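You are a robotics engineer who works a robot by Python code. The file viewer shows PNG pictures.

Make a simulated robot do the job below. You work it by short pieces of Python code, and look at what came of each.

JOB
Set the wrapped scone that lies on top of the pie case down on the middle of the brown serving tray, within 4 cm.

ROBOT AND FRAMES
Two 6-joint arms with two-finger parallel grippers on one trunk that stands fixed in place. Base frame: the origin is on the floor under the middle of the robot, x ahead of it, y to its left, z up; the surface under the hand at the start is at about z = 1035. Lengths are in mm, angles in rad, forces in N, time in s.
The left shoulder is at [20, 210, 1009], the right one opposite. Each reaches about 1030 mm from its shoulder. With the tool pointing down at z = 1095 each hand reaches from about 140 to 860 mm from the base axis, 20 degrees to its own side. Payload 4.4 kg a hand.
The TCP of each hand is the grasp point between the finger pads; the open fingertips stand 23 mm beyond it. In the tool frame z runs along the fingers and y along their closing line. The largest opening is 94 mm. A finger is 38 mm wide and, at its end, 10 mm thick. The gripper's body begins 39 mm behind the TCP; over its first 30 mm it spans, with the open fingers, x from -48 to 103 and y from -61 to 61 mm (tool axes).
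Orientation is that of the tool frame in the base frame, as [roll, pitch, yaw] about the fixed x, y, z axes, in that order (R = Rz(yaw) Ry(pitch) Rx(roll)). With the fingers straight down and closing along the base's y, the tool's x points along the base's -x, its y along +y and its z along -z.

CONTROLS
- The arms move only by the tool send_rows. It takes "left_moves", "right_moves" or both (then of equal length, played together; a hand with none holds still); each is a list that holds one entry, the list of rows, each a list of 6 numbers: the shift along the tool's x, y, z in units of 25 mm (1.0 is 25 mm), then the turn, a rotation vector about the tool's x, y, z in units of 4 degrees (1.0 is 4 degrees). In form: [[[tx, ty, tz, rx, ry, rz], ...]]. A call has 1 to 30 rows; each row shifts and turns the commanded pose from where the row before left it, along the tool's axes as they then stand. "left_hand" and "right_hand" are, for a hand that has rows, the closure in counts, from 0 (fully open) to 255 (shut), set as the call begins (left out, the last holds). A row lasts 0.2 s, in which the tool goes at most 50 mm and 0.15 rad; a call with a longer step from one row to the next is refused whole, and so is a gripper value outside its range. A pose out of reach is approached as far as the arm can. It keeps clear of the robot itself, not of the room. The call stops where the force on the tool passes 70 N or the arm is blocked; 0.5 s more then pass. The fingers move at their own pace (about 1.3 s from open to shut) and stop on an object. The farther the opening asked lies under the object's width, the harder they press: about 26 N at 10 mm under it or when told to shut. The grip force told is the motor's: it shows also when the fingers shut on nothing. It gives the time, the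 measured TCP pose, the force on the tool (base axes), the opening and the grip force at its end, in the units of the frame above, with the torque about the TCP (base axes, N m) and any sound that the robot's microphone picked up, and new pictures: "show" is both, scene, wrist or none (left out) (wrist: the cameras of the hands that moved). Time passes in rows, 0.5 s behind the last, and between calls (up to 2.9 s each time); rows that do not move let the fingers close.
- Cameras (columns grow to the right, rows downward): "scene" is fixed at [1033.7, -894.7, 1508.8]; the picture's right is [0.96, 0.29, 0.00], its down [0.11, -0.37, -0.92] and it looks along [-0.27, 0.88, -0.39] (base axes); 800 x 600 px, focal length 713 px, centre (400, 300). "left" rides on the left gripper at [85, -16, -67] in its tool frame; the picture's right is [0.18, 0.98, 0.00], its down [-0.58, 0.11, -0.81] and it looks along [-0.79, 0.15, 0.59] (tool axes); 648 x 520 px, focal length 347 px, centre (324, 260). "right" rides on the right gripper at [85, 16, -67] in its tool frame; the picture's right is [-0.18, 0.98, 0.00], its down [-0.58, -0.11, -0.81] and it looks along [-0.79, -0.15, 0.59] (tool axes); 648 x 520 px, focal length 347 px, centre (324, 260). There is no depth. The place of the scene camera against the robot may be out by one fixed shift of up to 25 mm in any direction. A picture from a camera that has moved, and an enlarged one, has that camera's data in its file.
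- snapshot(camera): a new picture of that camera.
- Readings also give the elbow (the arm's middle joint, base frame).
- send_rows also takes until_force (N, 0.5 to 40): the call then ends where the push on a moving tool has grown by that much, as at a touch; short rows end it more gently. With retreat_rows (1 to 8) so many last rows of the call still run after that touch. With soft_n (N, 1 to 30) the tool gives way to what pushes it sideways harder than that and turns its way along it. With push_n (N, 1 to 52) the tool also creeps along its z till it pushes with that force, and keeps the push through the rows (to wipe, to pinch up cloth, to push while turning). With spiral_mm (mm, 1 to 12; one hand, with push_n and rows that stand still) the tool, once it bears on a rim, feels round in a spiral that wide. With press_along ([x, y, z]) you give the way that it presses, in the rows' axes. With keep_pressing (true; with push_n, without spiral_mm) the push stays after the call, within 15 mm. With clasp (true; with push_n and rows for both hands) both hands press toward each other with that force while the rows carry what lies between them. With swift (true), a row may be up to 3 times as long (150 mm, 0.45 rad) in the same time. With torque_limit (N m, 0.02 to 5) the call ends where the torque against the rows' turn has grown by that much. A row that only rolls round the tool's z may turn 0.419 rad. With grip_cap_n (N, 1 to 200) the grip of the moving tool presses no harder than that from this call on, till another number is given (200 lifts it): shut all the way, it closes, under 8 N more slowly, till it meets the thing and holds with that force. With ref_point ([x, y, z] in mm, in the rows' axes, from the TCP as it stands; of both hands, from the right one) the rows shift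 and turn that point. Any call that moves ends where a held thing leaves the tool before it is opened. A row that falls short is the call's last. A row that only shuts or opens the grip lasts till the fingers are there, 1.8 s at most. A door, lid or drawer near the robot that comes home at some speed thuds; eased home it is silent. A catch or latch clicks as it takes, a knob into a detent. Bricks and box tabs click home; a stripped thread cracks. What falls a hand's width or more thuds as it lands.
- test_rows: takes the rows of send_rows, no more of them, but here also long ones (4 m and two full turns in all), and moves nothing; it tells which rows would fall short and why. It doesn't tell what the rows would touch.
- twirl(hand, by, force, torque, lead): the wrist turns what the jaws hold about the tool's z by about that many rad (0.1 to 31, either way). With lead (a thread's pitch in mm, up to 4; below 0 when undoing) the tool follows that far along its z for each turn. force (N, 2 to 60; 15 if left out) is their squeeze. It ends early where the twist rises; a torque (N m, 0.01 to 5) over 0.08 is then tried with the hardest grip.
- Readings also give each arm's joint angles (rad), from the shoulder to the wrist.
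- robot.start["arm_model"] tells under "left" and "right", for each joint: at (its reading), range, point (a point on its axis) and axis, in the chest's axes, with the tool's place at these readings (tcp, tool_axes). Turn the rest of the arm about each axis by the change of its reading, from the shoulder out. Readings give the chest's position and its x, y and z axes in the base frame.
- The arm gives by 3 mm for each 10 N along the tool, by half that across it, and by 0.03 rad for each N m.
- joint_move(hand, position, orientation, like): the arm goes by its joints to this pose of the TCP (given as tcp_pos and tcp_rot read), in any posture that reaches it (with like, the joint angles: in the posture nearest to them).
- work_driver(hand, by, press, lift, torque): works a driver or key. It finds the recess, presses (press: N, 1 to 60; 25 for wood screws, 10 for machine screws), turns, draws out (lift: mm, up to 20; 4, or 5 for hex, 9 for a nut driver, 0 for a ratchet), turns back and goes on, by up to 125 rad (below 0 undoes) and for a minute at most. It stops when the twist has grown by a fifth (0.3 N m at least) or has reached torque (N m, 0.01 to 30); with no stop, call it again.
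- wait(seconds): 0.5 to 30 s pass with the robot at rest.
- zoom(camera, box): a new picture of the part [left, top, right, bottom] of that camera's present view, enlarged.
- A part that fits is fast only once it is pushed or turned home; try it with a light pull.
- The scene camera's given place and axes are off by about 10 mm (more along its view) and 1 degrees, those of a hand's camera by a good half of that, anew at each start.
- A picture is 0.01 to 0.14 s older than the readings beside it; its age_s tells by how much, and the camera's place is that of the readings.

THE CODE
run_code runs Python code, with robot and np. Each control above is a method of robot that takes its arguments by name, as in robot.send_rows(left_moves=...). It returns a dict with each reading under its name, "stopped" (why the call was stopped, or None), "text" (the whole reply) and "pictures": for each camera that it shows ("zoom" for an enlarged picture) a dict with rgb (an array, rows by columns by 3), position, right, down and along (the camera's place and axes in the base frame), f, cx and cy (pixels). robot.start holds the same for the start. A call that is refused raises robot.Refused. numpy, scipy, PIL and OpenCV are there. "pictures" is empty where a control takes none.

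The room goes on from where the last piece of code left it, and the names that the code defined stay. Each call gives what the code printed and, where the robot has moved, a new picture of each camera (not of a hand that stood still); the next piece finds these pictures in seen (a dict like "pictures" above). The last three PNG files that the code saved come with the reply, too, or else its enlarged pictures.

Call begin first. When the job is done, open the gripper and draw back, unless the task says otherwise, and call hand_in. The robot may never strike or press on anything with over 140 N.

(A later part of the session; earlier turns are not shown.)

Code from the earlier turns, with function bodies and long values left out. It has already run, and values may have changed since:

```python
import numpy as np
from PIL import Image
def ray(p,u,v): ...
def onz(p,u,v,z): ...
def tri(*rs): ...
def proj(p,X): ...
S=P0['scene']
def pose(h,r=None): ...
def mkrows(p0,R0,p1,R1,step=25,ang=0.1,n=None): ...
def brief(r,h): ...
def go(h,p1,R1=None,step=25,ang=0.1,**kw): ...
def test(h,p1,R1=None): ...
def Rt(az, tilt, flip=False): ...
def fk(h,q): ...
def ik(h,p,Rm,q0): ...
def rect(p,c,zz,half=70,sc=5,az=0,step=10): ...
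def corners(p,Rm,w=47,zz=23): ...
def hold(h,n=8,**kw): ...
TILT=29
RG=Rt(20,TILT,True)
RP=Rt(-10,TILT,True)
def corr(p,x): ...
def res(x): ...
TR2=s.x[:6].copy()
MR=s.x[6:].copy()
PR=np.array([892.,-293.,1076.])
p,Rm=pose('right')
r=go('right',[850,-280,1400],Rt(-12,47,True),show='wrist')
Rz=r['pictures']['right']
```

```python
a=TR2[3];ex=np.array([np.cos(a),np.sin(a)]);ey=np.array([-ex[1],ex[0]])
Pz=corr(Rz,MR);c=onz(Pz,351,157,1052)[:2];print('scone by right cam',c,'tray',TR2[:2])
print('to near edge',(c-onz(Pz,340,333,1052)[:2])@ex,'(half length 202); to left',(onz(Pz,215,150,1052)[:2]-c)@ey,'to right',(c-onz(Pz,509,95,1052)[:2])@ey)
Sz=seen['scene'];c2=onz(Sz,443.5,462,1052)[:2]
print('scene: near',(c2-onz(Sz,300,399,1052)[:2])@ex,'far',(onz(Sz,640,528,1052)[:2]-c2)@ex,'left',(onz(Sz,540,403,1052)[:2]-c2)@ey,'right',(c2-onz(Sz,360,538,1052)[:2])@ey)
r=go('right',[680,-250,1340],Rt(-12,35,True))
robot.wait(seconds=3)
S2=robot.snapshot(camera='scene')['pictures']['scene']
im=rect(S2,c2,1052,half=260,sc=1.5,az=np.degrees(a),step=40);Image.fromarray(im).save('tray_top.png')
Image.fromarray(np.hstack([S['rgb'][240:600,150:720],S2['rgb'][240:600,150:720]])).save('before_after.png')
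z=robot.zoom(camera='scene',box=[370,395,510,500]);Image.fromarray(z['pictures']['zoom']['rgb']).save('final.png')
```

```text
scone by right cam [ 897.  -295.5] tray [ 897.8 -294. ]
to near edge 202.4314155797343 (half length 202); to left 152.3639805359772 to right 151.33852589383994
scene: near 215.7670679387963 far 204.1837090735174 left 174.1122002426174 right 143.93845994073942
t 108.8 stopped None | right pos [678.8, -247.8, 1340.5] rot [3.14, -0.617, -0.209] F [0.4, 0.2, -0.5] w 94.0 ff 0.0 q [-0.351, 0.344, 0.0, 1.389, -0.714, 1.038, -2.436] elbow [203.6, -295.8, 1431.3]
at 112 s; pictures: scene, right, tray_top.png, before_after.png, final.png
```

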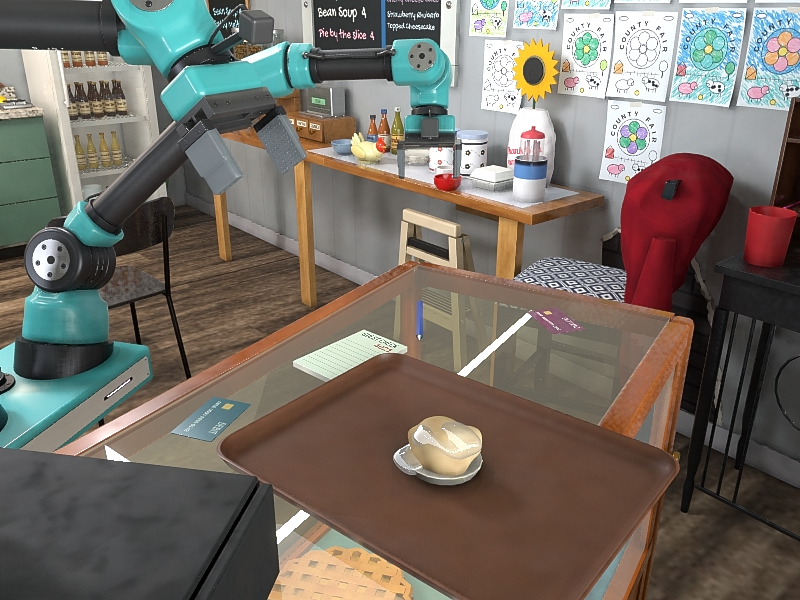

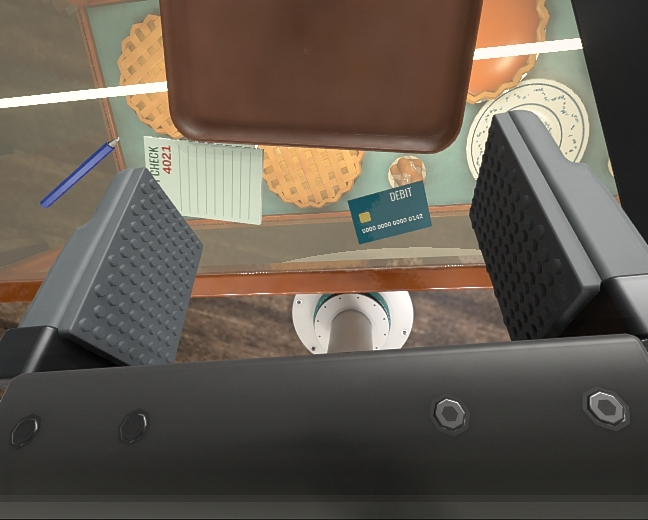

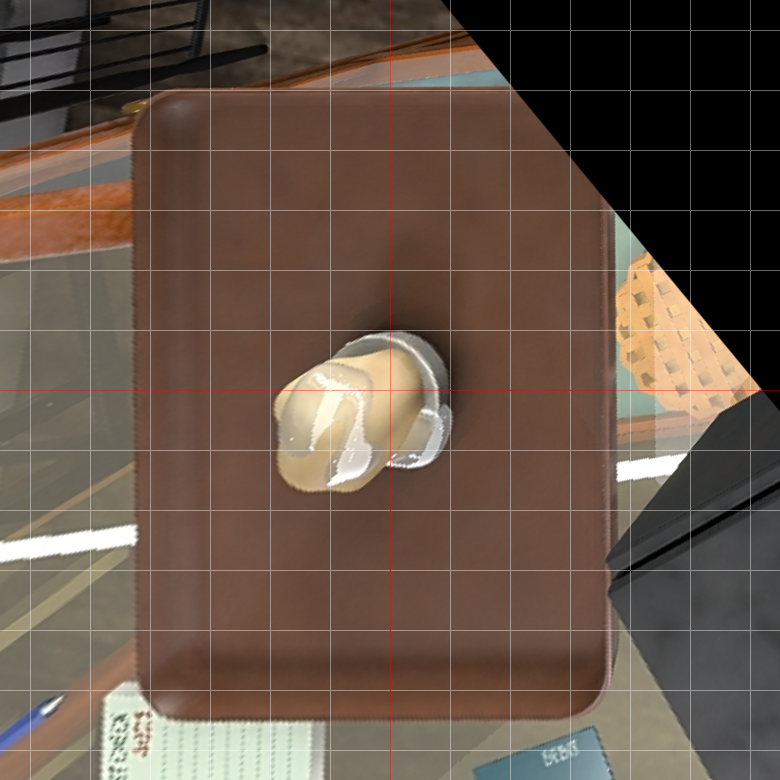

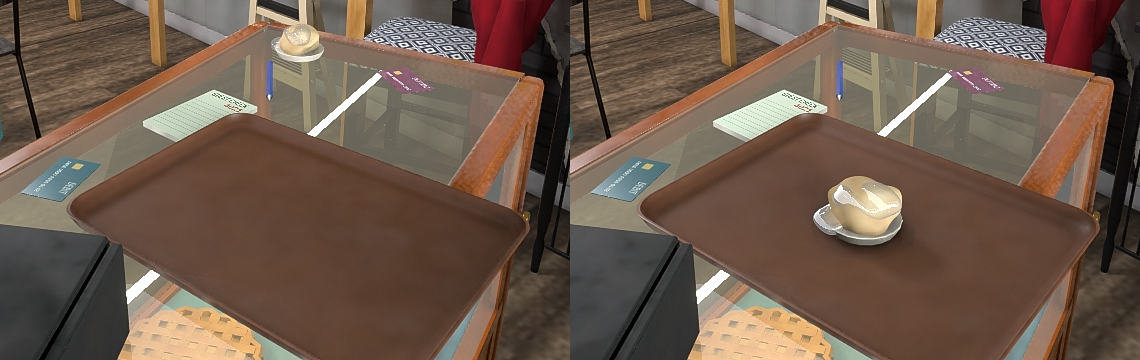

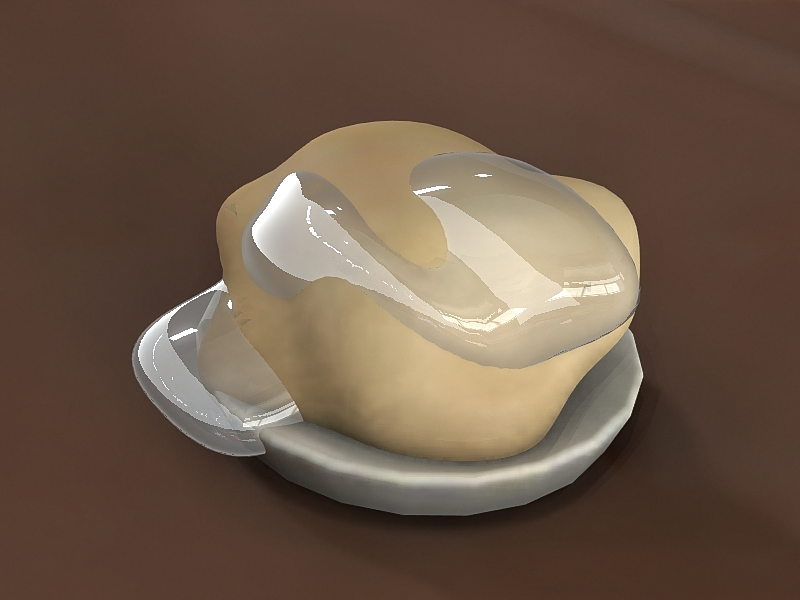

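Request:
hand_in()

```text
Handed in.
```

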